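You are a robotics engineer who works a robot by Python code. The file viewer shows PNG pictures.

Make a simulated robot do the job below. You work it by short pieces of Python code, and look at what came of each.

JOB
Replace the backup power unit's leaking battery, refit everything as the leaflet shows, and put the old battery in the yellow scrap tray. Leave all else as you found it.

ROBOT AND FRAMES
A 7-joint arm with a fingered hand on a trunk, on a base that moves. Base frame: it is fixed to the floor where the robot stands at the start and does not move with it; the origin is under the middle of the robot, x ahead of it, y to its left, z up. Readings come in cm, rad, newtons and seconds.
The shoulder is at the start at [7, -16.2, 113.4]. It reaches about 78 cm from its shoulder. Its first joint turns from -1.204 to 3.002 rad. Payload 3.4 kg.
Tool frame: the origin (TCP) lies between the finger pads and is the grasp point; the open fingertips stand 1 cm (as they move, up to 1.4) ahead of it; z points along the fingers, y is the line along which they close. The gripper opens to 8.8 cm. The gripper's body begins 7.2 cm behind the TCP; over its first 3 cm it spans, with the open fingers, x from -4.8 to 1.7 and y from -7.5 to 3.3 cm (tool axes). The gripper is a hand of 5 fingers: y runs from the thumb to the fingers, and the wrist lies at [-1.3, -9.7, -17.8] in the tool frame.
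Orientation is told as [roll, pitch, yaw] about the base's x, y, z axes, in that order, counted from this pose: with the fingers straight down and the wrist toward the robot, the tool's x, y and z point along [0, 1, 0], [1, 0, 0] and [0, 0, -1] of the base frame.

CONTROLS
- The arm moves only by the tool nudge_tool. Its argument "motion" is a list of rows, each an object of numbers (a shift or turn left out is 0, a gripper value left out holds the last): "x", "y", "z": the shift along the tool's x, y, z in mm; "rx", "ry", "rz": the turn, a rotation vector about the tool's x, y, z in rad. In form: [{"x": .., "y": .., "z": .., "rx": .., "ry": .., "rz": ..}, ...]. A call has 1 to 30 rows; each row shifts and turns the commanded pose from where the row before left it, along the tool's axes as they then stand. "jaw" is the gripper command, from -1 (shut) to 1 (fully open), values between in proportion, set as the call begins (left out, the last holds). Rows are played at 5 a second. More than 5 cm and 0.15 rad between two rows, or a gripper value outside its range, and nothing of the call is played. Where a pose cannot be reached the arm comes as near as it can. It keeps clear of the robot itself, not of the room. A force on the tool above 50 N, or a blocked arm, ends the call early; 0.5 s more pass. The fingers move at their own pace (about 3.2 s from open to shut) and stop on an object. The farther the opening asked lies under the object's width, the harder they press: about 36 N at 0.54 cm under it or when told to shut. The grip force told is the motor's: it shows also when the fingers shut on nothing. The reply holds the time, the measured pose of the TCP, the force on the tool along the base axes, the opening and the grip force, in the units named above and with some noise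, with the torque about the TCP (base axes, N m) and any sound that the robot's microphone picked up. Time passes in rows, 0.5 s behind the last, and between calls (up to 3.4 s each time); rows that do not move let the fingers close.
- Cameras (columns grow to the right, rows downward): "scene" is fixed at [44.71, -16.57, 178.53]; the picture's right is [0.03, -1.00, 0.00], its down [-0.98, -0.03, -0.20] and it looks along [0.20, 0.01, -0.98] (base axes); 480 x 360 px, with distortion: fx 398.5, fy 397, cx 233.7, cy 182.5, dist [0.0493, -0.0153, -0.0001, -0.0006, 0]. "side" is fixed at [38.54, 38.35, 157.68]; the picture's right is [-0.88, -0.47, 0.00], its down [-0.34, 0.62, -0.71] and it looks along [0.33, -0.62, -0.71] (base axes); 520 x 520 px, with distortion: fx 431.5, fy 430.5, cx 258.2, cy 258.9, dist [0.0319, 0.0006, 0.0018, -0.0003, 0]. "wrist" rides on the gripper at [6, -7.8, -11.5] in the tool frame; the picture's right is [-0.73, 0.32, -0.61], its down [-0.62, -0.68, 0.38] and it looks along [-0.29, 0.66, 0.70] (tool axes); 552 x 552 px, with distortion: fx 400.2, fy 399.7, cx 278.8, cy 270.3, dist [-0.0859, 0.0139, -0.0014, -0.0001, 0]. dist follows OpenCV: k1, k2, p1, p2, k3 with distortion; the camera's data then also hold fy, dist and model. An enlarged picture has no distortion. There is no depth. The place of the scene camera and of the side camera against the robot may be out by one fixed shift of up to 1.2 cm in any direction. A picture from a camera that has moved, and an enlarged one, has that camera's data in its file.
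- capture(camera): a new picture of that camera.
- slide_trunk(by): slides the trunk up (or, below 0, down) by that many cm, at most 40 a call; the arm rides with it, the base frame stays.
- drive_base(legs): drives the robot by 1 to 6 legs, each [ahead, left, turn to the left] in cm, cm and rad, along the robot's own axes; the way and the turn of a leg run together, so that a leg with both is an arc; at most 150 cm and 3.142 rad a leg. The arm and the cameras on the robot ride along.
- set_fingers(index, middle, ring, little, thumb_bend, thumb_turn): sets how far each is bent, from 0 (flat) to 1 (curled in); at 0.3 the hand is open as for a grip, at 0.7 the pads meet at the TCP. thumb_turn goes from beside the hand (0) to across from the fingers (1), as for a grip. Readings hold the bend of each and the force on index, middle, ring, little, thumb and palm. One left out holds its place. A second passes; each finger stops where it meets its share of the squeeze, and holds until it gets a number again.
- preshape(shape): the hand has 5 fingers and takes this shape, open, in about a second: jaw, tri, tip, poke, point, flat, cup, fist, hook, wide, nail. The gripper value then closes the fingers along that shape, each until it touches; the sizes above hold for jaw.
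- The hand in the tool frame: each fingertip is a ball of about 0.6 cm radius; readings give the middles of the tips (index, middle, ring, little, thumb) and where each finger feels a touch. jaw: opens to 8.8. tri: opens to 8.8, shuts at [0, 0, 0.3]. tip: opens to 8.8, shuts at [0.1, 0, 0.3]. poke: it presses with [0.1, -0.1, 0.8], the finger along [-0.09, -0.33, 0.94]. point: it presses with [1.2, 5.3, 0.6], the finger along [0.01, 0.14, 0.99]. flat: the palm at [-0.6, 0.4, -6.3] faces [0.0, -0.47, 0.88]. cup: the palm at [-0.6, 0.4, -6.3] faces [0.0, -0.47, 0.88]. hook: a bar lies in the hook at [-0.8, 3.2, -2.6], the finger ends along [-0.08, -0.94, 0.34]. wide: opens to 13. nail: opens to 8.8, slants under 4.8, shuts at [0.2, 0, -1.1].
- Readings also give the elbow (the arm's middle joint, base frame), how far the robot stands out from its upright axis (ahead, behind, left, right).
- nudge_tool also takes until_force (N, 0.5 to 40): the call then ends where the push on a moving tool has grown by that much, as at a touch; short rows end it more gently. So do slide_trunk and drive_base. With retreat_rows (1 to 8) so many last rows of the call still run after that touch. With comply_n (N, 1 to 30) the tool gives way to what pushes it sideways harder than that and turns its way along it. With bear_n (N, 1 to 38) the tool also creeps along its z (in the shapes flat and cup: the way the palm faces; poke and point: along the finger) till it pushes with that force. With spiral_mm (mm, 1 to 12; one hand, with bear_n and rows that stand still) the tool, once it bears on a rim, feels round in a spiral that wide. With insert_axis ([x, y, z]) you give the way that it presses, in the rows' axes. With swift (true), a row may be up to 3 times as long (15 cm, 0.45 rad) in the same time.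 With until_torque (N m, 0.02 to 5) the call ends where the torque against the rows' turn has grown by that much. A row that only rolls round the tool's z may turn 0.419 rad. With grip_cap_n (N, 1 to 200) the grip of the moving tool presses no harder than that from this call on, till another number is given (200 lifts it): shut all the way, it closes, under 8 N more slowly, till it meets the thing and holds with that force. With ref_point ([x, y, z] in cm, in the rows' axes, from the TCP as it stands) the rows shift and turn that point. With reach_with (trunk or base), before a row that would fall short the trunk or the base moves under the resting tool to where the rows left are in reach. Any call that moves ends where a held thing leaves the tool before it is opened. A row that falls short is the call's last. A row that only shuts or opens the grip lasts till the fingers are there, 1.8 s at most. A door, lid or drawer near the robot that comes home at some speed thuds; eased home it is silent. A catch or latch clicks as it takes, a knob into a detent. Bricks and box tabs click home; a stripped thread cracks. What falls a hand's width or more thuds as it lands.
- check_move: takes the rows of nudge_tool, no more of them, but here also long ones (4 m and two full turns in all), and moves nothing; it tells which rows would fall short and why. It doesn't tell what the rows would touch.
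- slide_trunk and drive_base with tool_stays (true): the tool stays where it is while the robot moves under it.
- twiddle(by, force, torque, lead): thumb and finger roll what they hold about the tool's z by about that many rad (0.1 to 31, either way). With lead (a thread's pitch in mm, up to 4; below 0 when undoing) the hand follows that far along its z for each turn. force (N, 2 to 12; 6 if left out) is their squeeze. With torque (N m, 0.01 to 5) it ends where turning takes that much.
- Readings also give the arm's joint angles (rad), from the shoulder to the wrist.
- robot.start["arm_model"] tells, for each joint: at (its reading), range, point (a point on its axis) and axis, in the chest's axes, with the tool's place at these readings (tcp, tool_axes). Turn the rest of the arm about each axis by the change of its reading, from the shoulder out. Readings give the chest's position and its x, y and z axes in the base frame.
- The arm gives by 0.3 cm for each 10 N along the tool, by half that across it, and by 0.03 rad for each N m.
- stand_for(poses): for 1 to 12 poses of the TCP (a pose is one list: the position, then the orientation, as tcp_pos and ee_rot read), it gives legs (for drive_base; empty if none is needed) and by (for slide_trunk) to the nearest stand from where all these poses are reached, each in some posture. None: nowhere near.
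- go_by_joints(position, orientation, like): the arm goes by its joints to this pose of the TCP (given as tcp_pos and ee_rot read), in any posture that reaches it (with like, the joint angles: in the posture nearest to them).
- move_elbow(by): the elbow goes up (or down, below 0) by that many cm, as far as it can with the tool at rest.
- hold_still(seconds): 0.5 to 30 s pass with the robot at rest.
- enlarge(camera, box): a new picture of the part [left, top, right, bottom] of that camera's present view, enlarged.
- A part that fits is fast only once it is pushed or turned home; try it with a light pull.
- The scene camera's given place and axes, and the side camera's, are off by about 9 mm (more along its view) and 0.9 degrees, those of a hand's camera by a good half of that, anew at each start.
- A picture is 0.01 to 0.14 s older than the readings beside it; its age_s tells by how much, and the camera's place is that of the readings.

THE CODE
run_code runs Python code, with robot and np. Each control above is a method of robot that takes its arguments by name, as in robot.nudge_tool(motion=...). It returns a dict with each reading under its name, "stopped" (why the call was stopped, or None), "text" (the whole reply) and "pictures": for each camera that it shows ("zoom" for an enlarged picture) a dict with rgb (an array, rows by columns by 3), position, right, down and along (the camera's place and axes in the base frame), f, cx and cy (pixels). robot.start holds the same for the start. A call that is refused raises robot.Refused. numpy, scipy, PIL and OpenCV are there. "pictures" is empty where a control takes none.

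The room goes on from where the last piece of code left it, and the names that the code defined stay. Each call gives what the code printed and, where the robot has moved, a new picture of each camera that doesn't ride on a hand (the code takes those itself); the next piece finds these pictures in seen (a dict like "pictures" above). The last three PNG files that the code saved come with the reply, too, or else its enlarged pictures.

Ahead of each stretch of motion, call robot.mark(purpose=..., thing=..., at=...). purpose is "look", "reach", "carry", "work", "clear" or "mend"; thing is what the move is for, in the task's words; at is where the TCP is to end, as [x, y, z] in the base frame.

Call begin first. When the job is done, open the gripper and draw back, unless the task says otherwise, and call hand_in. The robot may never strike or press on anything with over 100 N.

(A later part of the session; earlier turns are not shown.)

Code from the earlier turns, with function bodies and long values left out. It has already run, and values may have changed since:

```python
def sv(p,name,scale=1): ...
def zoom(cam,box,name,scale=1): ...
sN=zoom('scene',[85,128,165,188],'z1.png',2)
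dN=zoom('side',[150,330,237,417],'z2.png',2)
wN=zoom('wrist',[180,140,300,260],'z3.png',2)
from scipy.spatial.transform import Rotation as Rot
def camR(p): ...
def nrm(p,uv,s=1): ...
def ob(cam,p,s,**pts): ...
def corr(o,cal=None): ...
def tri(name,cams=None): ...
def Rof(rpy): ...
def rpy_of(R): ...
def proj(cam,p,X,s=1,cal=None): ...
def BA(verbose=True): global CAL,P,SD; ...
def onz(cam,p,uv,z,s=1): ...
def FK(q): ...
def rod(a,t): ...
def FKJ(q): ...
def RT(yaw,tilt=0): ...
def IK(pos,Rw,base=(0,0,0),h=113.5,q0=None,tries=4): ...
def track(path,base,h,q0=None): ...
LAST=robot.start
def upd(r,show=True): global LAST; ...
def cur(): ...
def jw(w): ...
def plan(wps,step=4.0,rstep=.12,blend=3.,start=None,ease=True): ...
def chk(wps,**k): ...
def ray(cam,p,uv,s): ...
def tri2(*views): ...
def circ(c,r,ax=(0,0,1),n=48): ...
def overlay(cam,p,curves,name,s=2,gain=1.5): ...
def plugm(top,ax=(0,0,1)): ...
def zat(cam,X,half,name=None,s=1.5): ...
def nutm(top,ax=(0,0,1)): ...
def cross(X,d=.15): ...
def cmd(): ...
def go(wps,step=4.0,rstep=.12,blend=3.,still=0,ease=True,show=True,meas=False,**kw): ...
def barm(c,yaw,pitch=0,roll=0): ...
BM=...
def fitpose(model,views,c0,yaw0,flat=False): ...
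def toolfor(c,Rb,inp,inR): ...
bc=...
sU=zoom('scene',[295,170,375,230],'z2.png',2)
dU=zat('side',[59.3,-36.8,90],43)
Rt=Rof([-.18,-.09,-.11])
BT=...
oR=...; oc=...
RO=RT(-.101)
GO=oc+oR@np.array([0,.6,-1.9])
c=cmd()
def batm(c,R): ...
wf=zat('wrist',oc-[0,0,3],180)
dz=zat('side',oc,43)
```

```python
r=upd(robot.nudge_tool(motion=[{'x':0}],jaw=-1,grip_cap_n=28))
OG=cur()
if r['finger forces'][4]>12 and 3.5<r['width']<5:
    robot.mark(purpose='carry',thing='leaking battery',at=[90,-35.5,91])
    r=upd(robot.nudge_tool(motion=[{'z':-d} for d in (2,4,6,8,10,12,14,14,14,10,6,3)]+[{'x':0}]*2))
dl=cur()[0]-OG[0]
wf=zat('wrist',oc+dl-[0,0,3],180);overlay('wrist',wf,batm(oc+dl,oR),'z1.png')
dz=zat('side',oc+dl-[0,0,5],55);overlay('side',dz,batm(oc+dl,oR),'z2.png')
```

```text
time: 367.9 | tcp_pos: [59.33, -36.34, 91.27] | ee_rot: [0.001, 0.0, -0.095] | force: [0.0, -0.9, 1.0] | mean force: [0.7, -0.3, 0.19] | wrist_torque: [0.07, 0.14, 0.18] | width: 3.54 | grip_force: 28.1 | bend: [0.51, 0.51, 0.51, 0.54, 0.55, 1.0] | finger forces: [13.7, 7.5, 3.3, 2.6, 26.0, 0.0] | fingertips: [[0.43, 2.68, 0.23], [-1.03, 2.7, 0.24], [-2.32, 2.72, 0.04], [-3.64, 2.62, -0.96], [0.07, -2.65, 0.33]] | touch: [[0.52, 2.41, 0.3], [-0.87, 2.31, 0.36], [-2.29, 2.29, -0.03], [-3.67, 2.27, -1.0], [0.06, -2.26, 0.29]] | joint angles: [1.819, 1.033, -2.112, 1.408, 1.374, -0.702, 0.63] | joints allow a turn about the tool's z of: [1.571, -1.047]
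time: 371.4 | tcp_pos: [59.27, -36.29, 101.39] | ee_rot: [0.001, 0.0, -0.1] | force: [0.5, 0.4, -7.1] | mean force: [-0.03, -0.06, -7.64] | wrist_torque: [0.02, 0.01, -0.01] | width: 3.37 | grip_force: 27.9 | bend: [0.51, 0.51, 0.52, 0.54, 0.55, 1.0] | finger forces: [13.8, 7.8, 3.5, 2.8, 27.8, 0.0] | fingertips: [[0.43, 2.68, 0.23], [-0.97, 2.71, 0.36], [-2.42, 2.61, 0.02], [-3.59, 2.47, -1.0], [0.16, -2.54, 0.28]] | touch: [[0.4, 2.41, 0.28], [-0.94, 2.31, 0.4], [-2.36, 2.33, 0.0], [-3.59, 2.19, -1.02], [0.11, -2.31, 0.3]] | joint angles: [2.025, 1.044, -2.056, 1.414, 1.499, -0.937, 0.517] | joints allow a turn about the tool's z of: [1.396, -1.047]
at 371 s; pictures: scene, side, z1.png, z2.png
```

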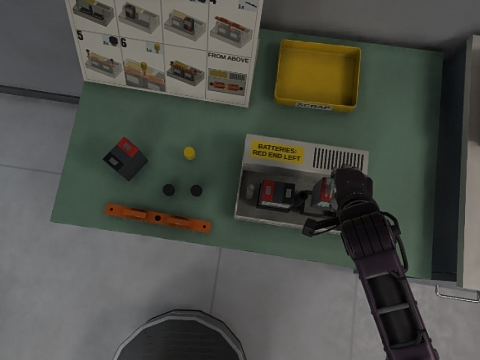

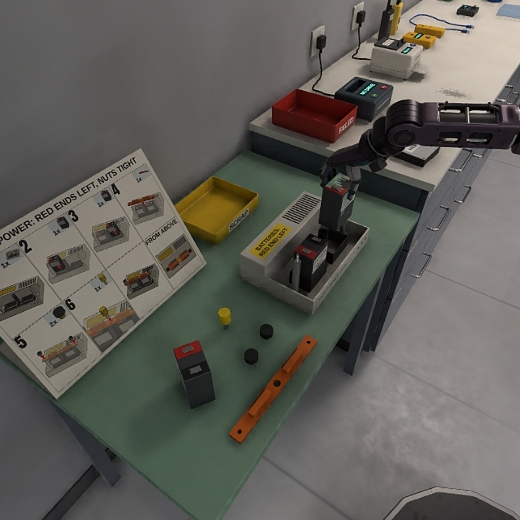

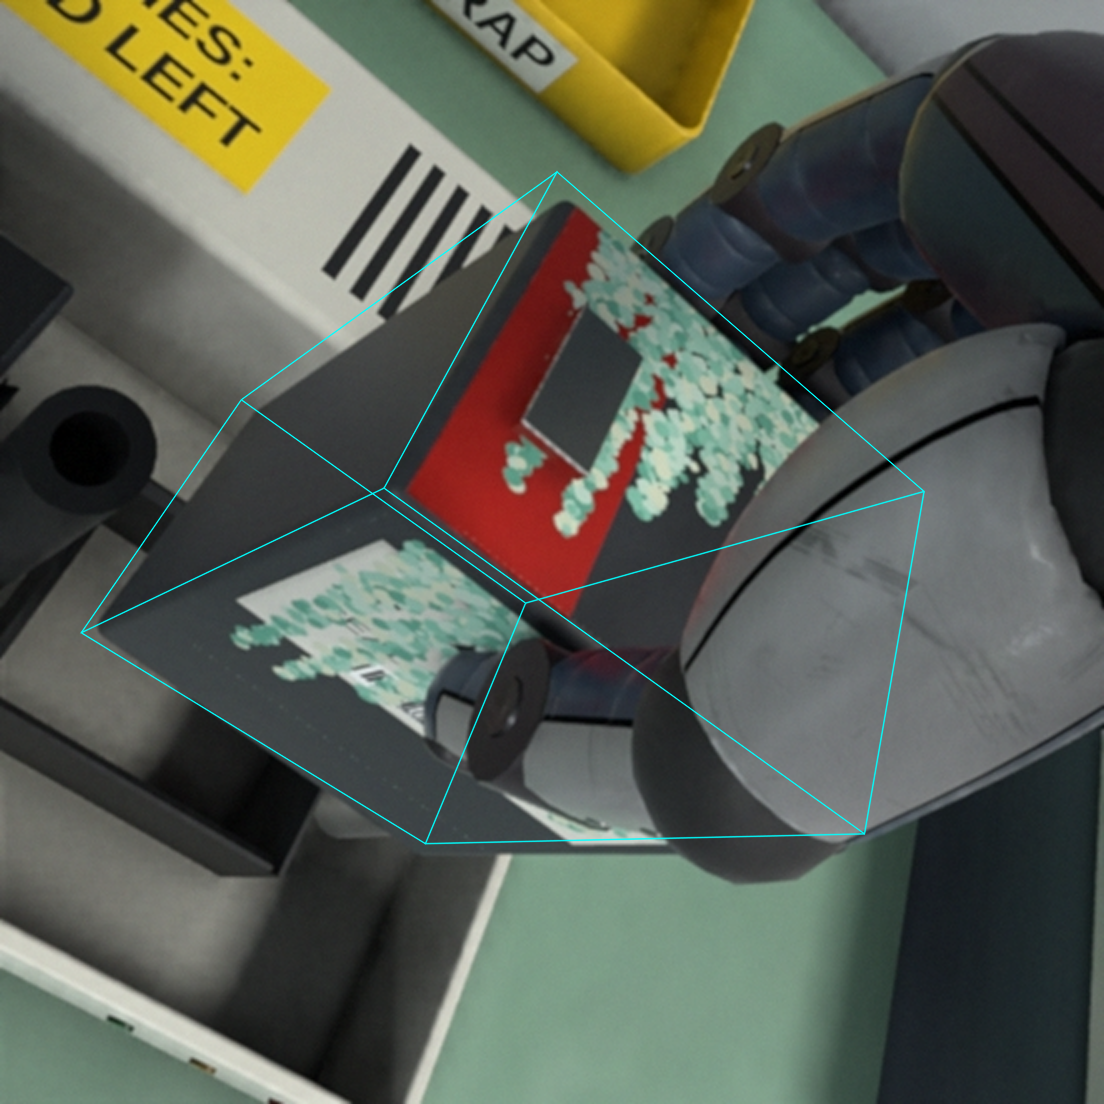

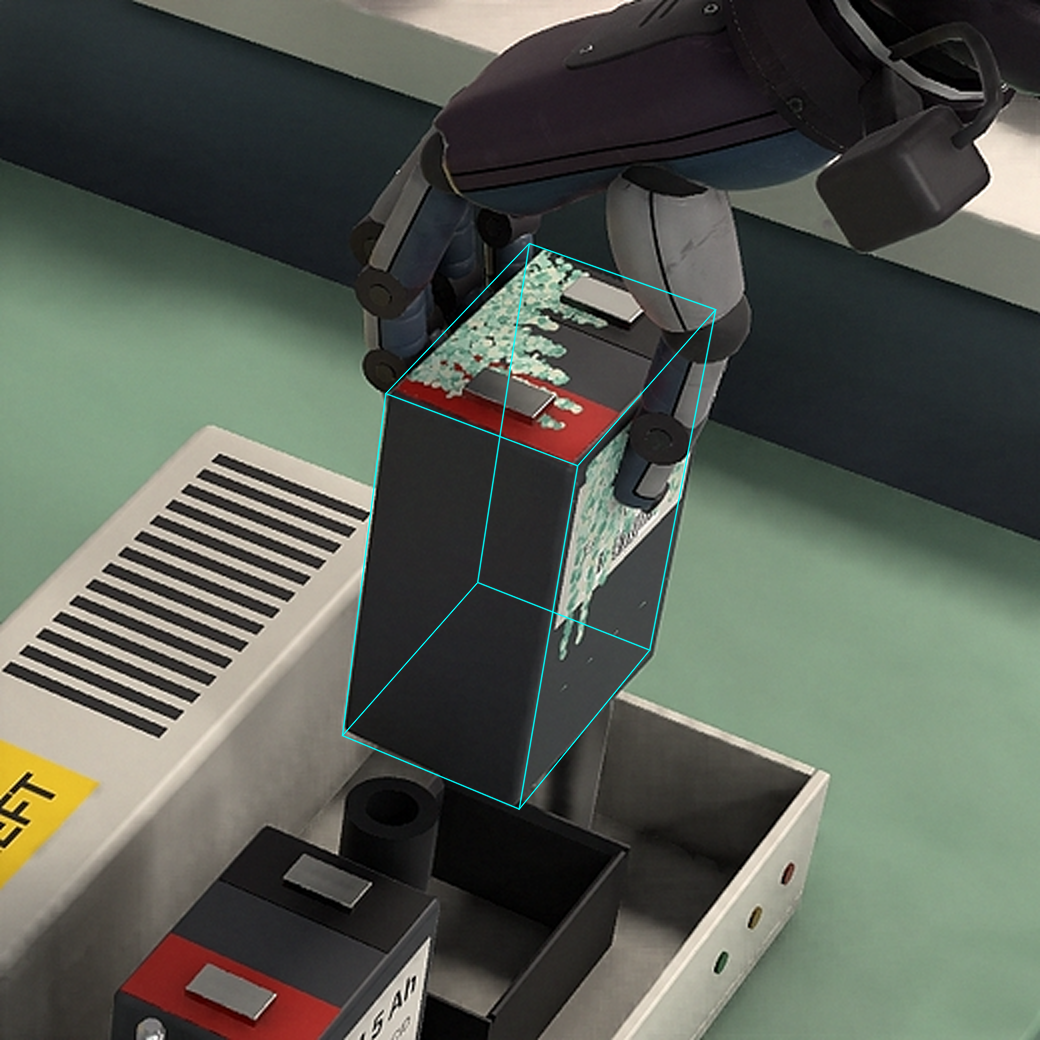

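```python
nc,nR=fitpose(BT,[('scene',sN,2,dict(R1=(465,110),R4=(635,259),R3=(553,345),R2=(383,196),B4=(471,432),B1=(300,283),B3=(388,520),B2=(217,372))),('side',dN,2,dict(R1=(283,230),R4=(572,126),R3=(619,245),R2=(326,350),B4=(667,366),B1=(371,475),B3=(717,492),B2=(416,605))),('wrist',wN,2,dict(R1=(892,222),R4=(1019,520),R3=(898,522),R2=(770,215),B4=(769,526),B1=(639,209),B3=(629,529),B2=(497,202)))],[67.4,8.3,92],-2.23,True)
NB=np.array([67.1,8.6,90.2]);PK=np.array([59.2,-37.6,91.2])
def pathB(): return [(NB+[0,0,10],RT(.907)),(NB,RT(.907)),(NB+[0,0,6],RT(1.0))]+[(NB+[0,0,14]+(PK-NB)*a,RT(.907+2.13*a)) for a in (.25,.5,.75,1)]+[(PK+[0,0,5],RT(3.04)),(PK,RT(3.04))]
def emu(path,base,h):
    ch=np.array(LAST['chest position']); hd=LAST['robot x, y, heading'][2]; Rb=rod([0,0,1],hd-base[2])
    p,R=cmd(); rows=[]
    for X,Rw in path:
        p2=ch+Rb@(np.array(X)-[base[0],base[1],h]);R2=Rb@Rw
        rows.append(dict(zip(('x','y','z','rx','ry','rz'),map(float,np.r_[R.T@(p2-p)*10,Rot.from_matrix(R.T@R2).as_rotvec()]))));p,R=p2,R2
    return robot.check_move(motion=rows)['text'].split('\nfingertips')[0].replace('\n',' | ')
for base in [(20,0,.85),(19,-4,.7),(19,-4,.85),(19,-4,1.0),(19,-8,.7),(19,-8,.85),(17,-6,.85)]:
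  for h in (130,136):
    o,q=track(pathB(),base,h)
    o2,_=track([([55,.7,83],RT(-.1)),([57,-10,99],RT(-.1)),([59.8,-31.8,98],RT(-.1)),([59.8,-31.8,94],RT(-.1))],base,h)
    print(base,h,o,'bar',o2,q); print('    ',emu(pathB(),base,h)[:330])
```

```text
fit [67.531  8.255 92.038] [-0.     0.    -2.237] max res 0.085
(20, 0, 0.85) 130 [0.21, 0.44, 0.31, 0.28, 0.41, 0.3, 0.3, 0.39, 0.4] bar [0.2, -5.67, 0.23, 0.29] [-0.253  1.689 -1.469  1.221 -0.261  1.013 -0.448]
     every row is in reach
(20, 0, 0.85) 136 [0.33, 0.63, 0.46, 0.36, 0.56, 0.39, 0.37, 0.4, 0.36] bar [0.19, -0.99, 0.32, 0.39] [-0.191  1.484 -1.462  0.996 -0.337  1.049 -0.398]
     every row is in reach
(19, -4, 0.7) 130 [0.36, 0.58, 0.45, 0.32, 0.43, 0.17, 0.0, 0.0, 0.0] bar [-2.3, -5.11, 0.23, 0.32] [ 0.987  1.706 -2.021  1.385  2.142 -1.234 -3.002]
     every row is in reach
(19, -4, 0.7) 136 [0.48, 0.7, 0.6, 0.41, 0.58, 0.24, 0.0, 0.0, 0.0] bar [-0.34, -2.29, 0.37, 0.16] [-0.746  1.365 -0.173  1.184  1.972 -1.297 -3.002]
     would fall short: row 9 (row 9: joint 3, 7 at its end (1 is at the shoulder); short by 3.2 cm and 0.0 rad; another posture of the arm reaches the last pose; with reach_with the robot looks for a place from which the rows are in reach)
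(19, -4, 0.85) 130 [0.29, 0.51, 0.39, 0.29, 0.41, 0.16, -0.87, 0.0, 0.0] bar [-2.81, -5.8, 0.24, 0.15] [ 1.564  1.97  -2.437  1.344  1.961 -1.367 -3.002]
     would fall short: row 7 (row 7: joint 6, 7 at its end (1 is at the shoulder); short by 1.1 cm and 0.052 rad; another posture of the arm reaches the last pose; with reach_with the robot looks for a place from which the rows are in reach)
(19, -4, 0.85) 136 [0.41, 0.7, 0.53, 0.37, 0.55, 0.23, 0.0, 0.0, -2.89] bar [-1.13, -1.02, 0.32, 0.39] [ 1.902  2.127 -2.566  1.334  1.695 -1.414 -2.952]
     would fall short: row 9 (row 9: joint 3, 6, 7 at its end (1 is at the shoulder); short by 3.7 cm and 0.0 rad; another posture of the arm reaches the last pose; with reach_with the robot looks for a place from which the rows are in reach)
(19, -4, 1.0) 130 [0.24, 0.46, 0.34, 0.28, 0.35, 0.31, 0.32, 0.42, 0.44] bar [-3.15, -5.83, 0.11, 0.03] [-0.313  1.674 -1.612  1.268  0.023  0.974 -0.596]
     every row is in reach
(19, -4, 1.0) 136 [0.36, 0.65, 0.49, 0.37, 0.52, 0.4, 0.39, 0.44, 0.42] bar [-1.62, -1.44, -1.33, -3.56] [-0.314  1.479 -1.54   1.051 -0.048  0.997 -0.518]
     every row is in reach
(19, -8, 0.7) 130 [0.43, 0.56, 0.52, 0.33, 0.48, 0.21, 0.07, 0.13, 0.11] bar [-1.39, -5.07, 0.12, 0.21] [ 0.48   1.687 -1.527  1.506  2.168 -1.164 -2.89 ]
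     every row is in reach
(19, -8, 0.7) 136 [0.5, 0.65, 0.61, 0.41, 0.56, 0.28, 0.12, 0.1, 0.08] bar [0.0, -3.45, 0.27, 0.3] [-0.289  1.489 -0.776  1.316  2.122 -1.148 -2.923]
     every row is in reach
(19, -8, 0.85) 130 [0.35, 0.57, 0.44, 0.28, 0.46, 0.21, 0.0, 0.05, 0.0] bar [-2.15, -5.84, 0.16, 0.24] [ 0.961  1.804 -2.123  1.478  2.245 -1.112 -2.999]
     every row is in reach
(19, -8, 0.85) 136 [0.47, 0.69, 0.59, 0.37, 0.54, 0.5, 0.45, 0.48, 0.45] bar [-0.64, -3.29, 0.23, 0.02] [-0.108  1.565 -1.314  1.287 -0.604  0.959 -0.054]
     would fall short: row 9 (row 9: joint 3, 7 at its end (1 is at the shoulder); short by 2.2 cm and 0.0 rad; another posture of the arm reaches the last pose; with reach_with the robot looks for a place from which the rows are in reach)
(17, -6, 0.85) 130 [0.39, 0.6, 0.48, 0.36, 0.41, 0.15, -0.42, 0.0, 0.0] bar [-1.49, -4.39, 0.26, 0.22] [ 1.452  1.857 -2.412  1.323  2.087 -1.309 -3.002]
     would fall short: row 7 (row 7: joint 6, 7 at its end (1 is at the shoulder); short by 0.6 cm and 0.017 rad; another posture of the arm reaches the last pose; with reach_with the robot looks for a place from which the rows are in reach)
(17, -6, 0.85) 136 [0.5, 0.76, 0.63, 0.45, 0.56, 0.22, 0.0, 0.0, -3.06] bar [0.0, -1.62, 0.13, 0.0] [ 1.335  1.69  -2.566  1.345  2.263 -1.03  -3.002]
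     would fall short: row 9 (row 9: joint 3, 7 at its end (1 is at the shoulder); short by 4.1 cm and 0.0 rad; another posture of the arm reaches the last pose; with reach_with the robot looks for a place from which the rows are in reach)
at 371 s; pictures: scene, side
```

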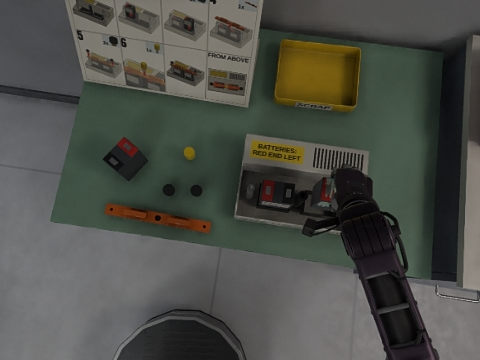

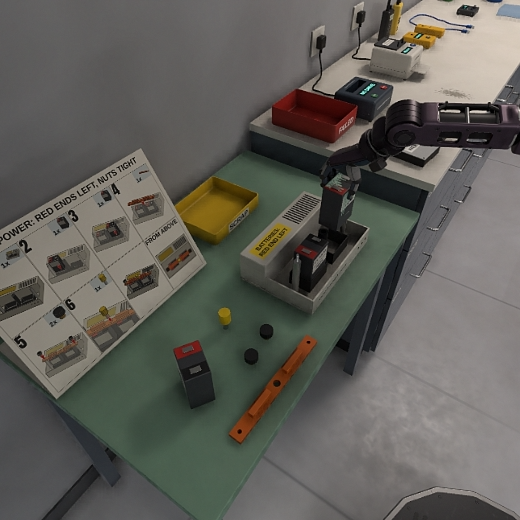

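```python
print(emu([([79,-36.3,101.4],RO),([90,-34,100],RT(-.08)),([90,-34,90.3],RT(-.08))],(20,0,0),113.3))
r=upd(robot.drive_base(legs=[[20,0,0]])); print(r['robot x, y, heading'],r['chest position'])
sz=zat('scene',[90,-35,85],60,'z1.png',2)
dl=cur()[0]-OG[0]
dz=zat('side',[86,-35,90],75);overlay('side',dz,batm(oc+dl,oR),'z2.png')
```

```text
every row is in reach
time: 373.6 | tcp_pos: [79.23, -36.31, 101.43] | ee_rot: [0.001, -0.001, -0.1] | force: [0.5, 0.3, -7.3] | wrist_torque: [0.05, 0.0, 0.0] | width: 3.38 | grip_force: 28.1 | bend: [0.52, 0.51, 0.51, 0.54, 0.55, 1.0] | finger forces: [13.7, 7.6, 3.7, 3.5, 28.4, 0.0] | fingertips: [[0.63, 2.62, 0.25], [-0.8, 2.72, 0.43], [-2.32, 2.68, 0.0], [-3.61, 2.66, -1.08], [-0.11, -2.69, 0.31]] | touch: [[0.63, 2.36, 0.28], [-0.73, 2.32, 0.39], [-2.37, 2.3, 0.02], [-3.65, 2.29, -0.97], [-0.1, -2.41, 0.22]] | joint angles: [2.025, 1.044, -2.056, 1.415, 1.499, -0.937, 0.518]
[20.05, 0.09, 0.0] [20.22, -0.19, 113.37]
at 374 s; pictures: scene, side, z1.png, z2.png
```

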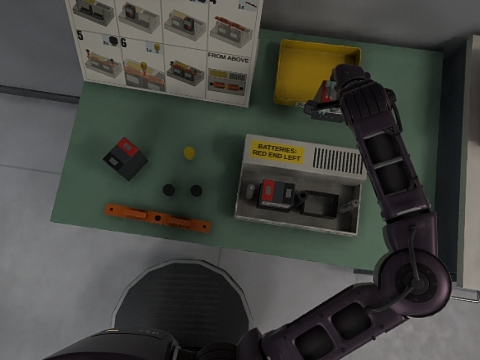

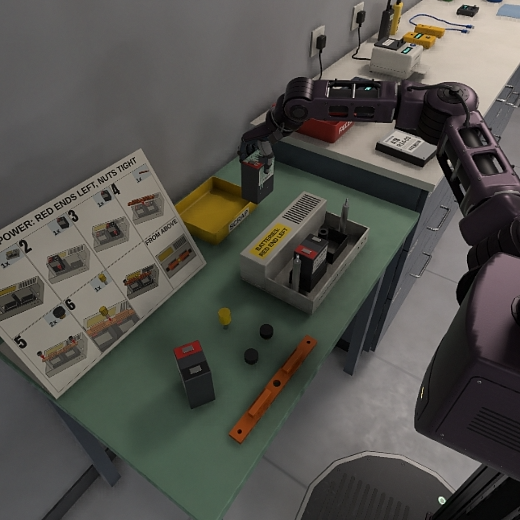

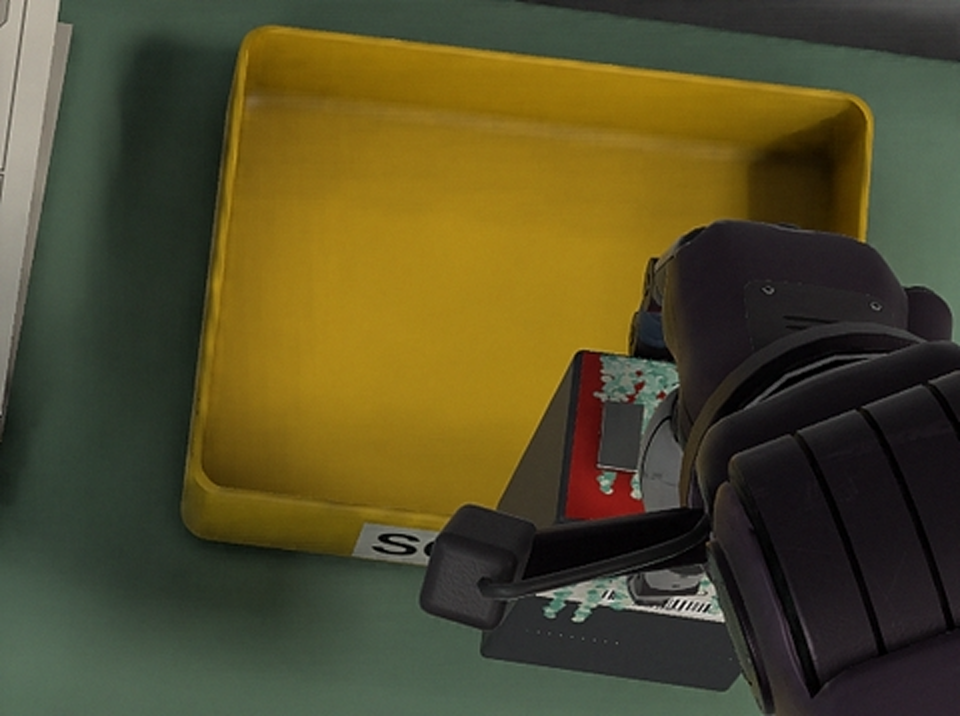

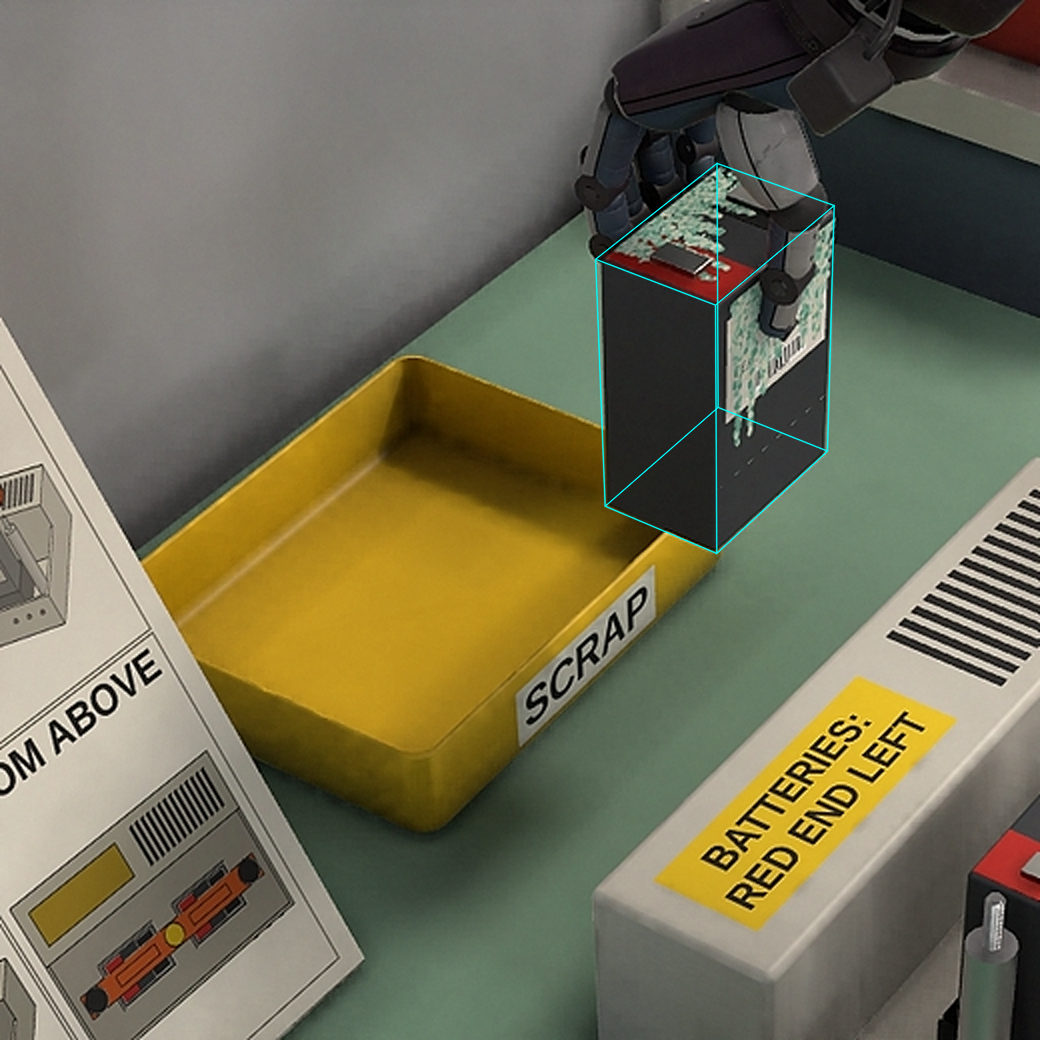

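```python
sE=zoom('scene',[285,175,365,235],'z1.png',2);overlay('scene',sE,[],'z1.png',2,3.5)
dE=zat('side',[59.3,-36.8,87],43);overlay('side',dE,[],'z2.png',2,3.5)
print(tri2(('scene',sz,(205,484),2),('side',dz,(425,752),2)),tri2(('scene',sz,(866,99),2),('side',dz,(410,357),2)))
Rt=RT(-.08)
r=go([([90,-34.7,100],Rt),([90,-34.7,91.8],Rt)],step=3,blend=4)
r=upd(robot.nudge_tool(motion=[{'z':2}]*3+[{'z':1.2}]*11,until_force=7))
dz=zat('side',[90,-35,88],60,'z3.png')
```

```text
z1.png (960, 716)
(array([ 85.118, -26.27 ,  86.097]), array([0.003, 0.003])) (array([ 98.972, -46.818,  85.733]), array([0.099, 0.099]))
time: 375.9 | tcp_pos: [89.99, -34.59, 91.79] | ee_rot: [0.001, -0.001, -0.083] | force: [0.1, -0.1, -7.2] | wrist_torque: [0.07, -0.01, 0.01] | width: 3.39 | grip_force: 28.2 | bend: [0.51, 0.51, 0.52, 0.54, 0.55, 1.0] | finger forces: [13.3, 7.5, 2.8, 2.3, 26.2, 0.0] | fingertips: [[0.41, 2.66, 0.3], [-0.86, 2.74, 0.44], [-2.44, 2.67, -0.04], [-3.61, 2.61, -1.01], [0.0, -2.79, 0.3]] | touch: [[0.35, 2.29, 0.32], [-0.84, 2.23, 0.39], [-2.33, 2.29, 0.02], [-3.52, 2.18, -1.02], [0.02, -2.42, 0.29]] | joint angles: [1.574, 0.6, -1.829, 0.588, 1.74, -0.785, 0.075] | joints allow a turn about the tool's z of: [0.873, 0.0]
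time: 378.6 | tcp_pos: [89.96, -34.73, 90.74] | ee_rot: [0.001, -0.001, -0.083] | force: [1.3, 0.6, -4.0] | wrist_torque: [0.05, 0.0, 0.0] | width: 3.39 | grip_force: 28.2 | bend: [0.51, 0.51, 0.52, 0.54, 0.55, 1.0] | finger forces: [14.0, 7.8, 3.1, 2.4, 26.4, 0.0] | fingertips: [[0.41, 2.66, 0.3], [-0.86, 2.74, 0.44], [-2.44, 2.67, -0.04], [-3.61, 2.61, -1.01], [0.0, -2.79, 0.3]] | touch: [[0.41, 2.39, 0.31], [-0.86, 2.34, 0.39], [-2.27, 2.32, -0.07], [-3.65, 2.21, -1.0], [0.02, -2.44, 0.29]] | joint angles: [1.548, 0.588, -1.813, 0.559, 1.744, -0.775, 0.056] | joints allow a turn about the tool's z of: [0.698, 0.0] | stopped in row 11: the force on the tool changed by as much as was asked; the commanded pose now lies on the row's line, as far along as the tool got
at 379 s; pictures: scene, side, z1.png, z2.png, z3.png
```

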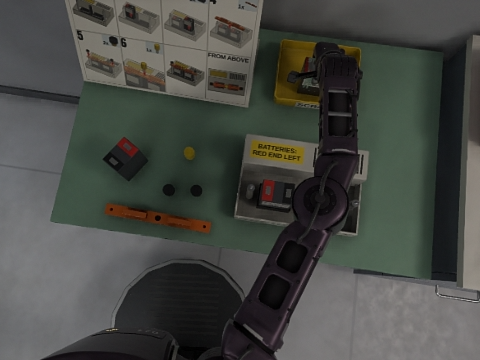

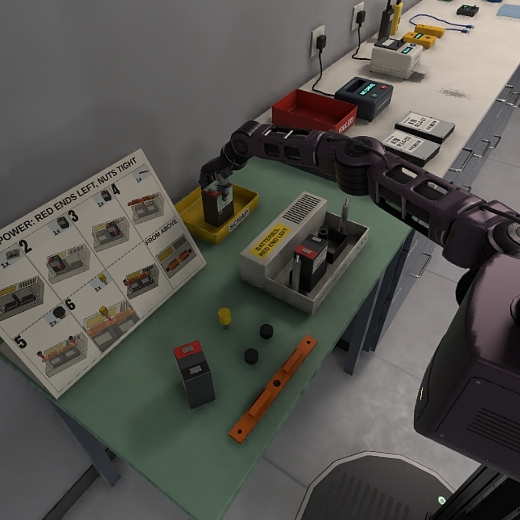

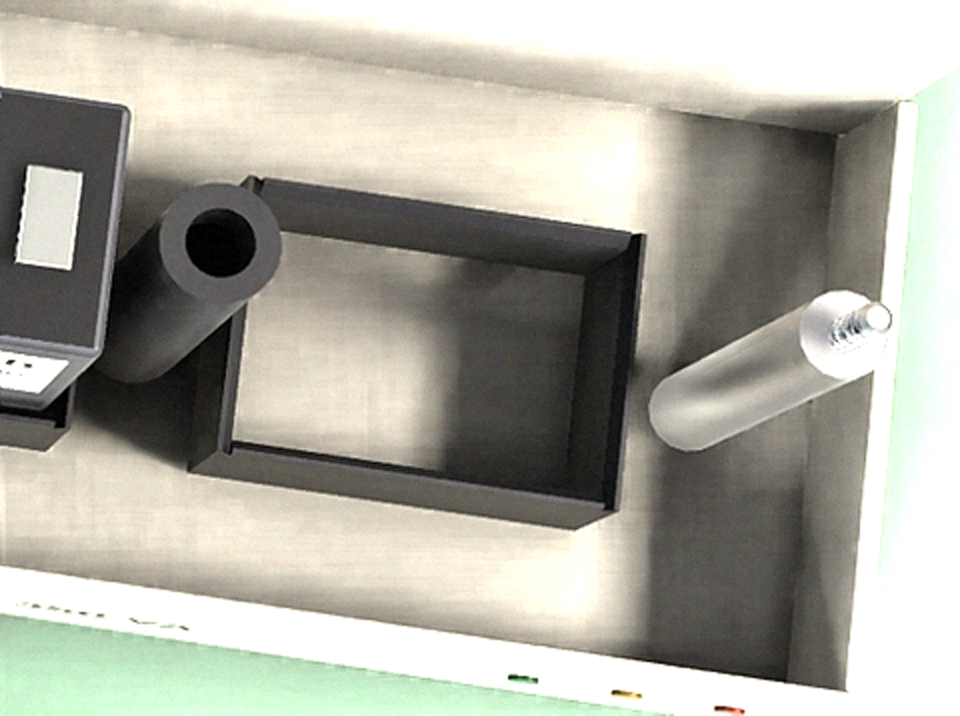

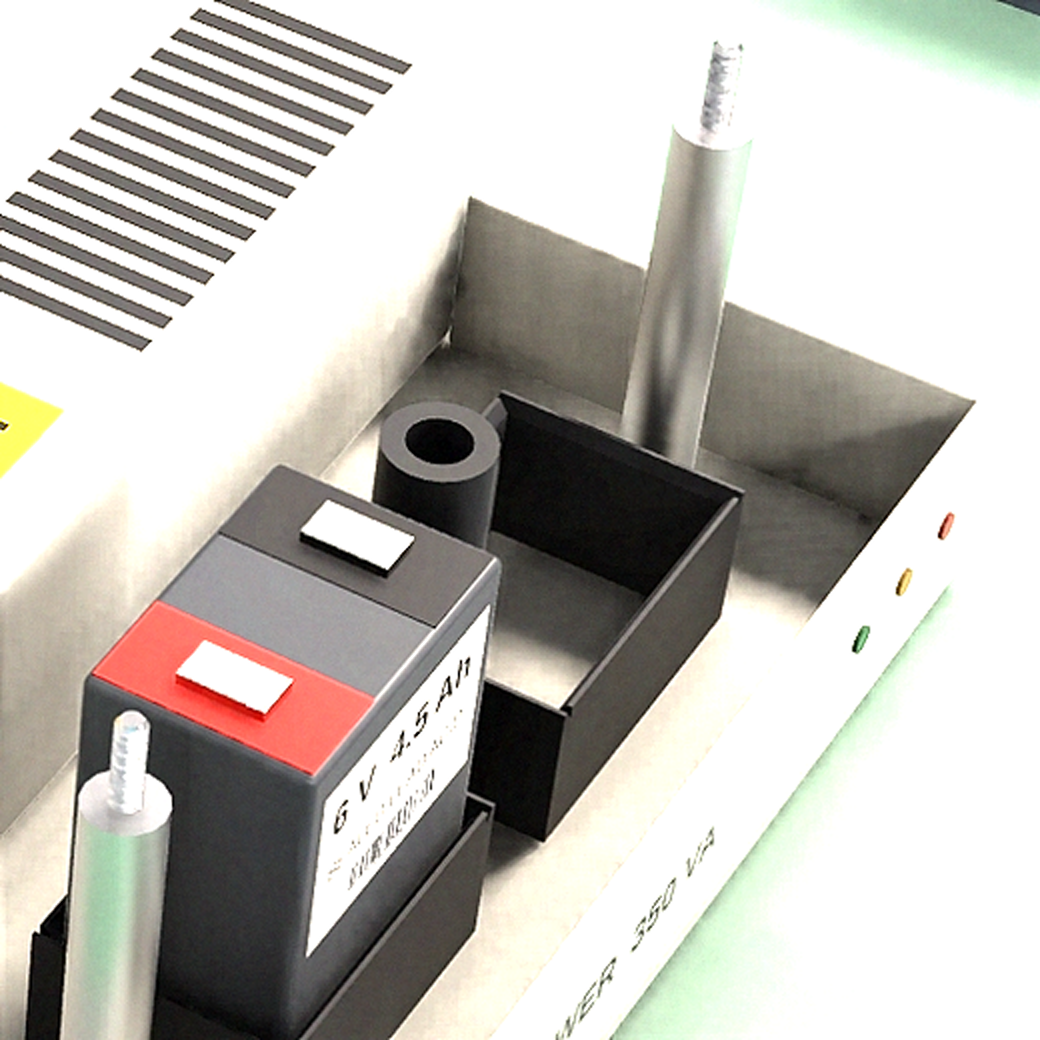

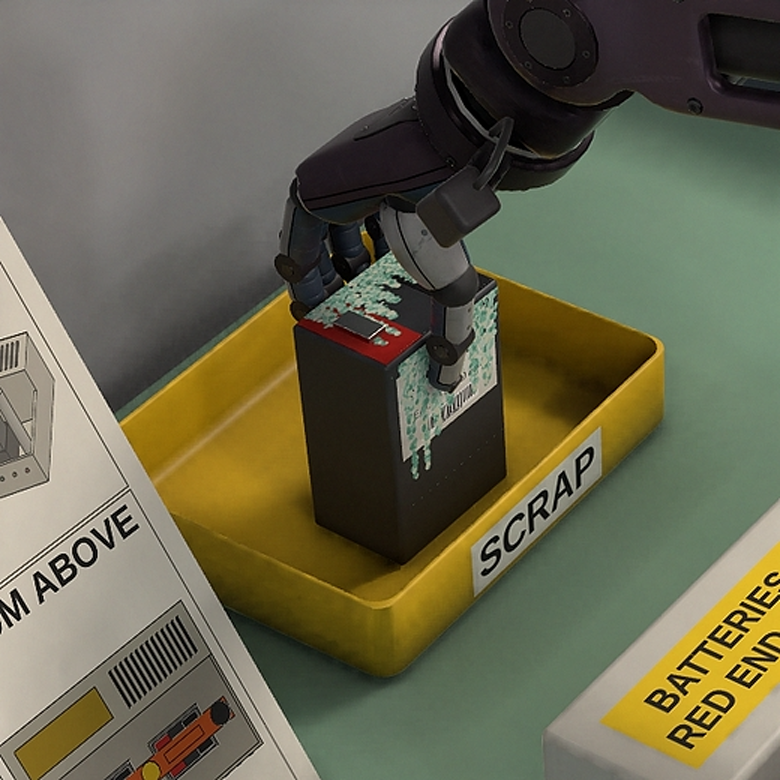

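```python
PKM=dict(FL=(-2.71,3.86,0),FR=(-2.71,-3.86,0),BR=(2.71,-3.86,0),BL=(2.71,3.86,0))
pc,pR=fitpose(PKM,[('scene',sE,2,dict(FL=(220,451),FR=(619,512),BR=(648,234),BL=(248,177))),('side',dE,2,dict(FL=(569,716),FR=(745,493),BR=(502,392)))],[59.2,-37,86.5],-.1,True)
robot.mark(purpose='clear',thing='leaking battery',at=[90,-34.7,110])
r=upd(robot.nudge_tool(motion=[{'x':0}],jaw=jw(7.4)))
r=upd(robot.slide_trunk(by=19)); print(r['chest position'])
YN=-2.237+np.pi; RN=RT(YN); GN=nc+RN@np.array([.6,0,1.9]); print(GN)
ST=(19.5,-3,.95); b=LAST['robot x, y, heading']
rel=rod([0,0,1],-ST[2])@(GN+[0,0,11]-[ST[0],ST[1],0]); pre=np.array([b[0],b[1],0])+rel; print(pre)
robot.mark(purpose='reach',thing='new battery',at=list(map(float,GN)))
r=go([(pre,RT(YN-ST[2]))],step=4)
print(emu(pathB(),ST,LAST['chest position'][2]))
```

```text
fit [ 59.202 -37.049  86.348] [ 0.    -0.    -0.103] max res 0.059
time: 380.4 | tcp_pos: [89.91, -34.66, 90.89] | ee_rot: [0.0, -0.002, -0.083] | force: [-0.1, 0.3, -0.2] | mean force: [0.15, -0.06, -1.52] | wrist_torque: [0.03, 0.01, 0.02] | width: 7.28 | grip_force: 0.2 | bend: [0.37, 0.36, 0.36, 0.36, 0.37, 0.98] | finger forces: [0.1, 0.0, 0.1, 0.1, 0.0, 0.0] | fingertips: [[0.41, 4.29, 0.29], [-0.93, 4.22, 0.27], [-2.32, 4.41, 0.03], [-3.56, 4.34, -1.39], [-0.03, -4.43, 0.23]] | joint angles: [1.548, 0.588, -1.812, 0.56, 1.74, -0.773, 0.058] | joints allow a turn about the tool's z of: [0.698, 0.0]
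time: 383.1 | tcp_pos: [89.94, -34.62, 109.62] | ee_rot: [0.0, -0.002, -0.083] | force: [0.0, -0.3, 1.2] | wrist_torque: [-0.02, -0.01, -0.01] | width: 7.28 | grip_force: 0.1 | bend: [0.37, 0.36, 0.36, 0.36, 0.37, 0.98] | finger forces: [0.1, 0.1, 0.0, 0.1, 0.1, 0.0] | fingertips: [[0.41, 4.29, 0.29], [-0.93, 4.22, 0.27], [-2.32, 4.41, 0.03], [-3.56, 4.34, -1.39], [-0.03, -4.43, 0.23]] | joint angles: [1.545, 0.59, -1.803, 0.562, 1.731, -0.773, 0.061]
[20.38, -0.22, 132.31]
[67.059  8.626 90.138]
[ 57.171 -31.833 101.138]
time: 386.5 | tcp_pos: [57.29, -32.13, 101.01] | ee_rot: [-0.001, 0.001, -0.045] | force: [0.2, 0.5, 0.3] | wrist_torque: [0.01, -0.03, -0.04] | width: 7.28 | grip_force: 0.1 | bend: [0.37, 0.36, 0.36, 0.36, 0.37, 0.98] | finger forces: [0.0, 0.0, 0.0, 0.0, 0.1, 0.1] | fingertips: [[0.41, 4.29, 0.29], [-0.93, 4.22, 0.27], [-2.32, 4.41, 0.03], [-3.56, 4.34, -1.39], [-0.03, -4.43, 0.23]] | joint angles: [1.466, 1.573, -2.053, 2.267, 0.489, -0.789, 1.234] | joints allow a turn about the tool's z of: [0.698, -0.349]
every row is in reach
at 387 s; pictures: scene, side
```

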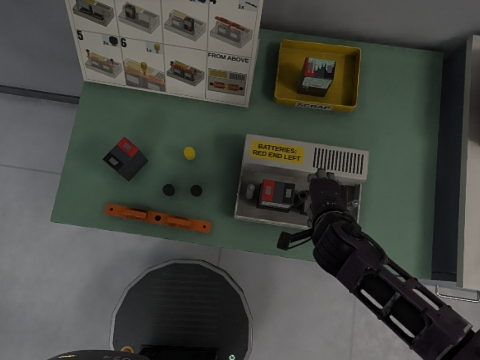

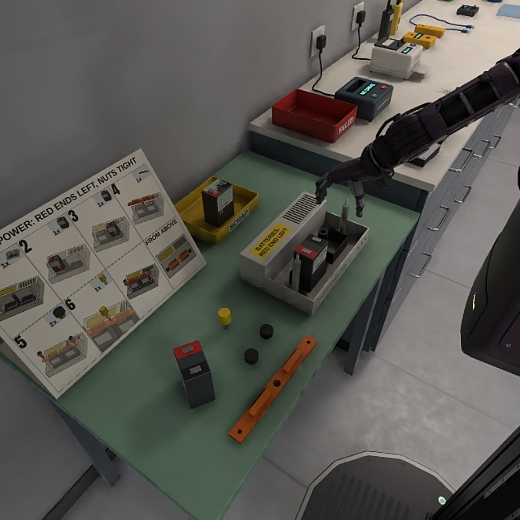

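```python
PC=np.array([59.215,-37.03,92.96]); RP=RT(-.104+np.pi); GP=PC+RP@np.array([.6,0,1.9]); print(GP)
def pathC(bulge,lead):
    out=[(GN+[0,0,11],RN),(GN,RN),(GN+[0,0,7],RN)]
    for a in np.linspace(.125,1,8):
        out.append((GN+(GP-GN)*a+[bulge*4*a*(1-a),0,14*min(1,.5+1.5*a)],RT(YN+(np.pi-.104-YN)*a**lead)))
    return out+[(GP+[0,0,5],RP),(GP,RP),(GP,RT(np.pi-.104+.45))]
for st in [(19.5,-3,.95),(19.5,-3,1.1),(20,0,.95)]:
  for bulge in (-6,0,6):
    for lead in (.6,1,1.6):
        print(st,bulge,lead,emu(pathC(bulge,lead),st,132.3)[:110])
```

```text
[ 59.153 -37.627  91.06 ]
(19.5, -3, 0.95) -6 0.6 every row is in reach
(19.5, -3, 0.95) -6 1 every row is in reach
(19.5, -3, 0.95) -6 1.6 every row is in reach
(19.5, -3, 0.95) 0 0.6 every row is in reach
(19.5, -3, 0.95) 0 1 every row is in reach
(19.5, -3, 0.95) 0 1.6 every row is in reach
(19.5, -3, 0.95) 6 0.6 every row is in reach
(19.5, -3, 0.95) 6 1 every row is in reach
(19.5, -3, 0.95) 6 1.6 every row is in reach
(19.5, -3, 1.1) -6 0.6 every row is in reach
(19.5, -3, 1.1) -6 1 every row is in reach
(19.5, -3, 1.1) -6 1.6 every row is in reach
(19.5, -3, 1.1) 0 0.6 every row is in reach
(19.5, -3, 1.1) 0 1 every row is in reach
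(19.5, -3, 1.1) 0 1.6 every row is in reach
(19.5, -3, 1.1) 6 0.6 every row is in reach
(19.5, -3, 1.1) 6 1 every row is in reach
(19.5, -3, 1.1) 6 1.6 every row is in reach
(20, 0, 0.95) -6 0.6 every row is in reach
(20, 0, 0.95) -6 1 every row is in reach
(20, 0, 0.95) -6 1.6 every row is in reach
(20, 0, 0.95) 0 0.6 every row is in reach
(20, 0, 0.95) 0 1 every row is in reach
(20, 0, 0.95) 0 1.6 every row is in reach
(20, 0, 0.95) 6 0.6 every row is in reach
(20, 0, 0.95) 6 1 every row is in reach
(20, 0, 0.95) 6 1.6 every row is in reach
at 387 s; pictures: scene, side
```

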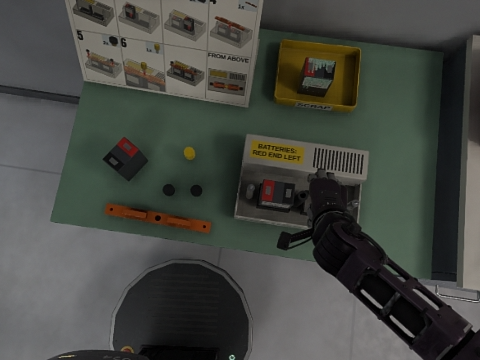

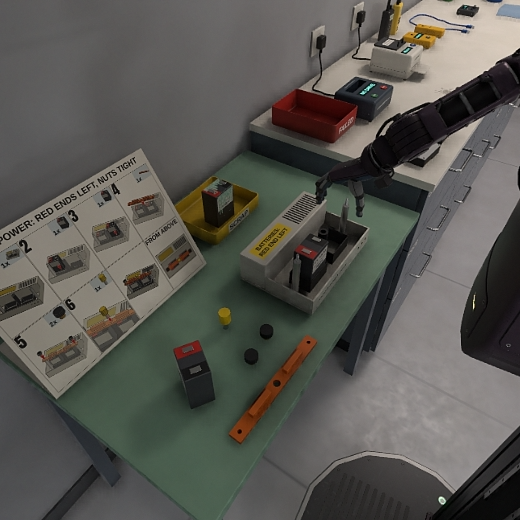

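```python
r=upd(robot.drive_base(legs=[[-2,-2.6,.95]])); print(r['robot x, y, heading'],r['chest position'],r['elbow'])
T,R=cur()
assert np.linalg.norm(T[:2]-GN[:2])<4 and not r['stopped']
wf=zat('wrist',nc-[0,0,3],130);overlay('wrist',wf,batm(nc,nR),'z3.png',1.5)
r=go([(GN+[0,0,5],RN),(GN,RN)],step=2.2,blend=2,jaw=jw(6.4),still=1)
wf=zat('wrist',nc-[0,0,3],180);overlay('wrist',wf,batm(nc,nR),'z1.png')
dz=zat('side',nc-[0,0,2],60);overlay('side',dz,batm(nc,nR),'z2.png',1.5)
```

```text
time: 389.4 | tcp_pos: [67.36, 8.69, 100.98] | ee_rot: [-0.003, 0.0, 0.906] | force: [-0.1, -0.5, -0.6] | wrist_torque: [0.01, -0.02, 0.0] | width: 7.28 | grip_force: 0.1 | bend: [0.37, 0.36, 0.36, 0.36, 0.37, 0.98] | finger forces: [0.1, 0.1, 0.0, 0.0, 0.0, 0.0] | fingertips: [[0.41, 4.29, 0.29], [-0.93, 4.22, 0.27], [-2.32, 4.41, 0.03], [-3.56, 4.34, -1.39], [-0.03, -4.43, 0.23]] | joint angles: [1.466, 1.573, -2.053, 2.269, 0.489, -0.791, 1.234]
[19.74, -3.06, 0.952] [19.98, -3.26, 132.54] [63.33, -22.62, 130.98]
time: 391.2 | tcp_pos: [67.01, 8.6, 90.12] | ee_rot: [-0.001, 0.0, 0.906] | force: [-1.1, -0.5, -0.3] | wrist_torque: [-0.02, 0.03, -0.03] | width: 6.36 | grip_force: 0.1 | bend: [0.41, 0.41, 0.4, 0.41, 0.41, 0.99] | finger forces: [0.1, 0.0, 0.1, 0.0, 0.0, 0.0] | fingertips: [[0.51, 3.82, 0.39], [-0.89, 3.68, 0.3], [-2.31, 3.9, -0.05], [-3.66, 3.94, -1.17], [-0.05, -3.88, 0.32]] | joint angles: [1.147, 1.328, -2.1, 2.005, -0.016, -0.675, 1.74] | joints allow a turn about the tool's z of: [1.571, -5.585]
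at 391 s; pictures: scene, side, z3.png, z1.png, z2.png
```

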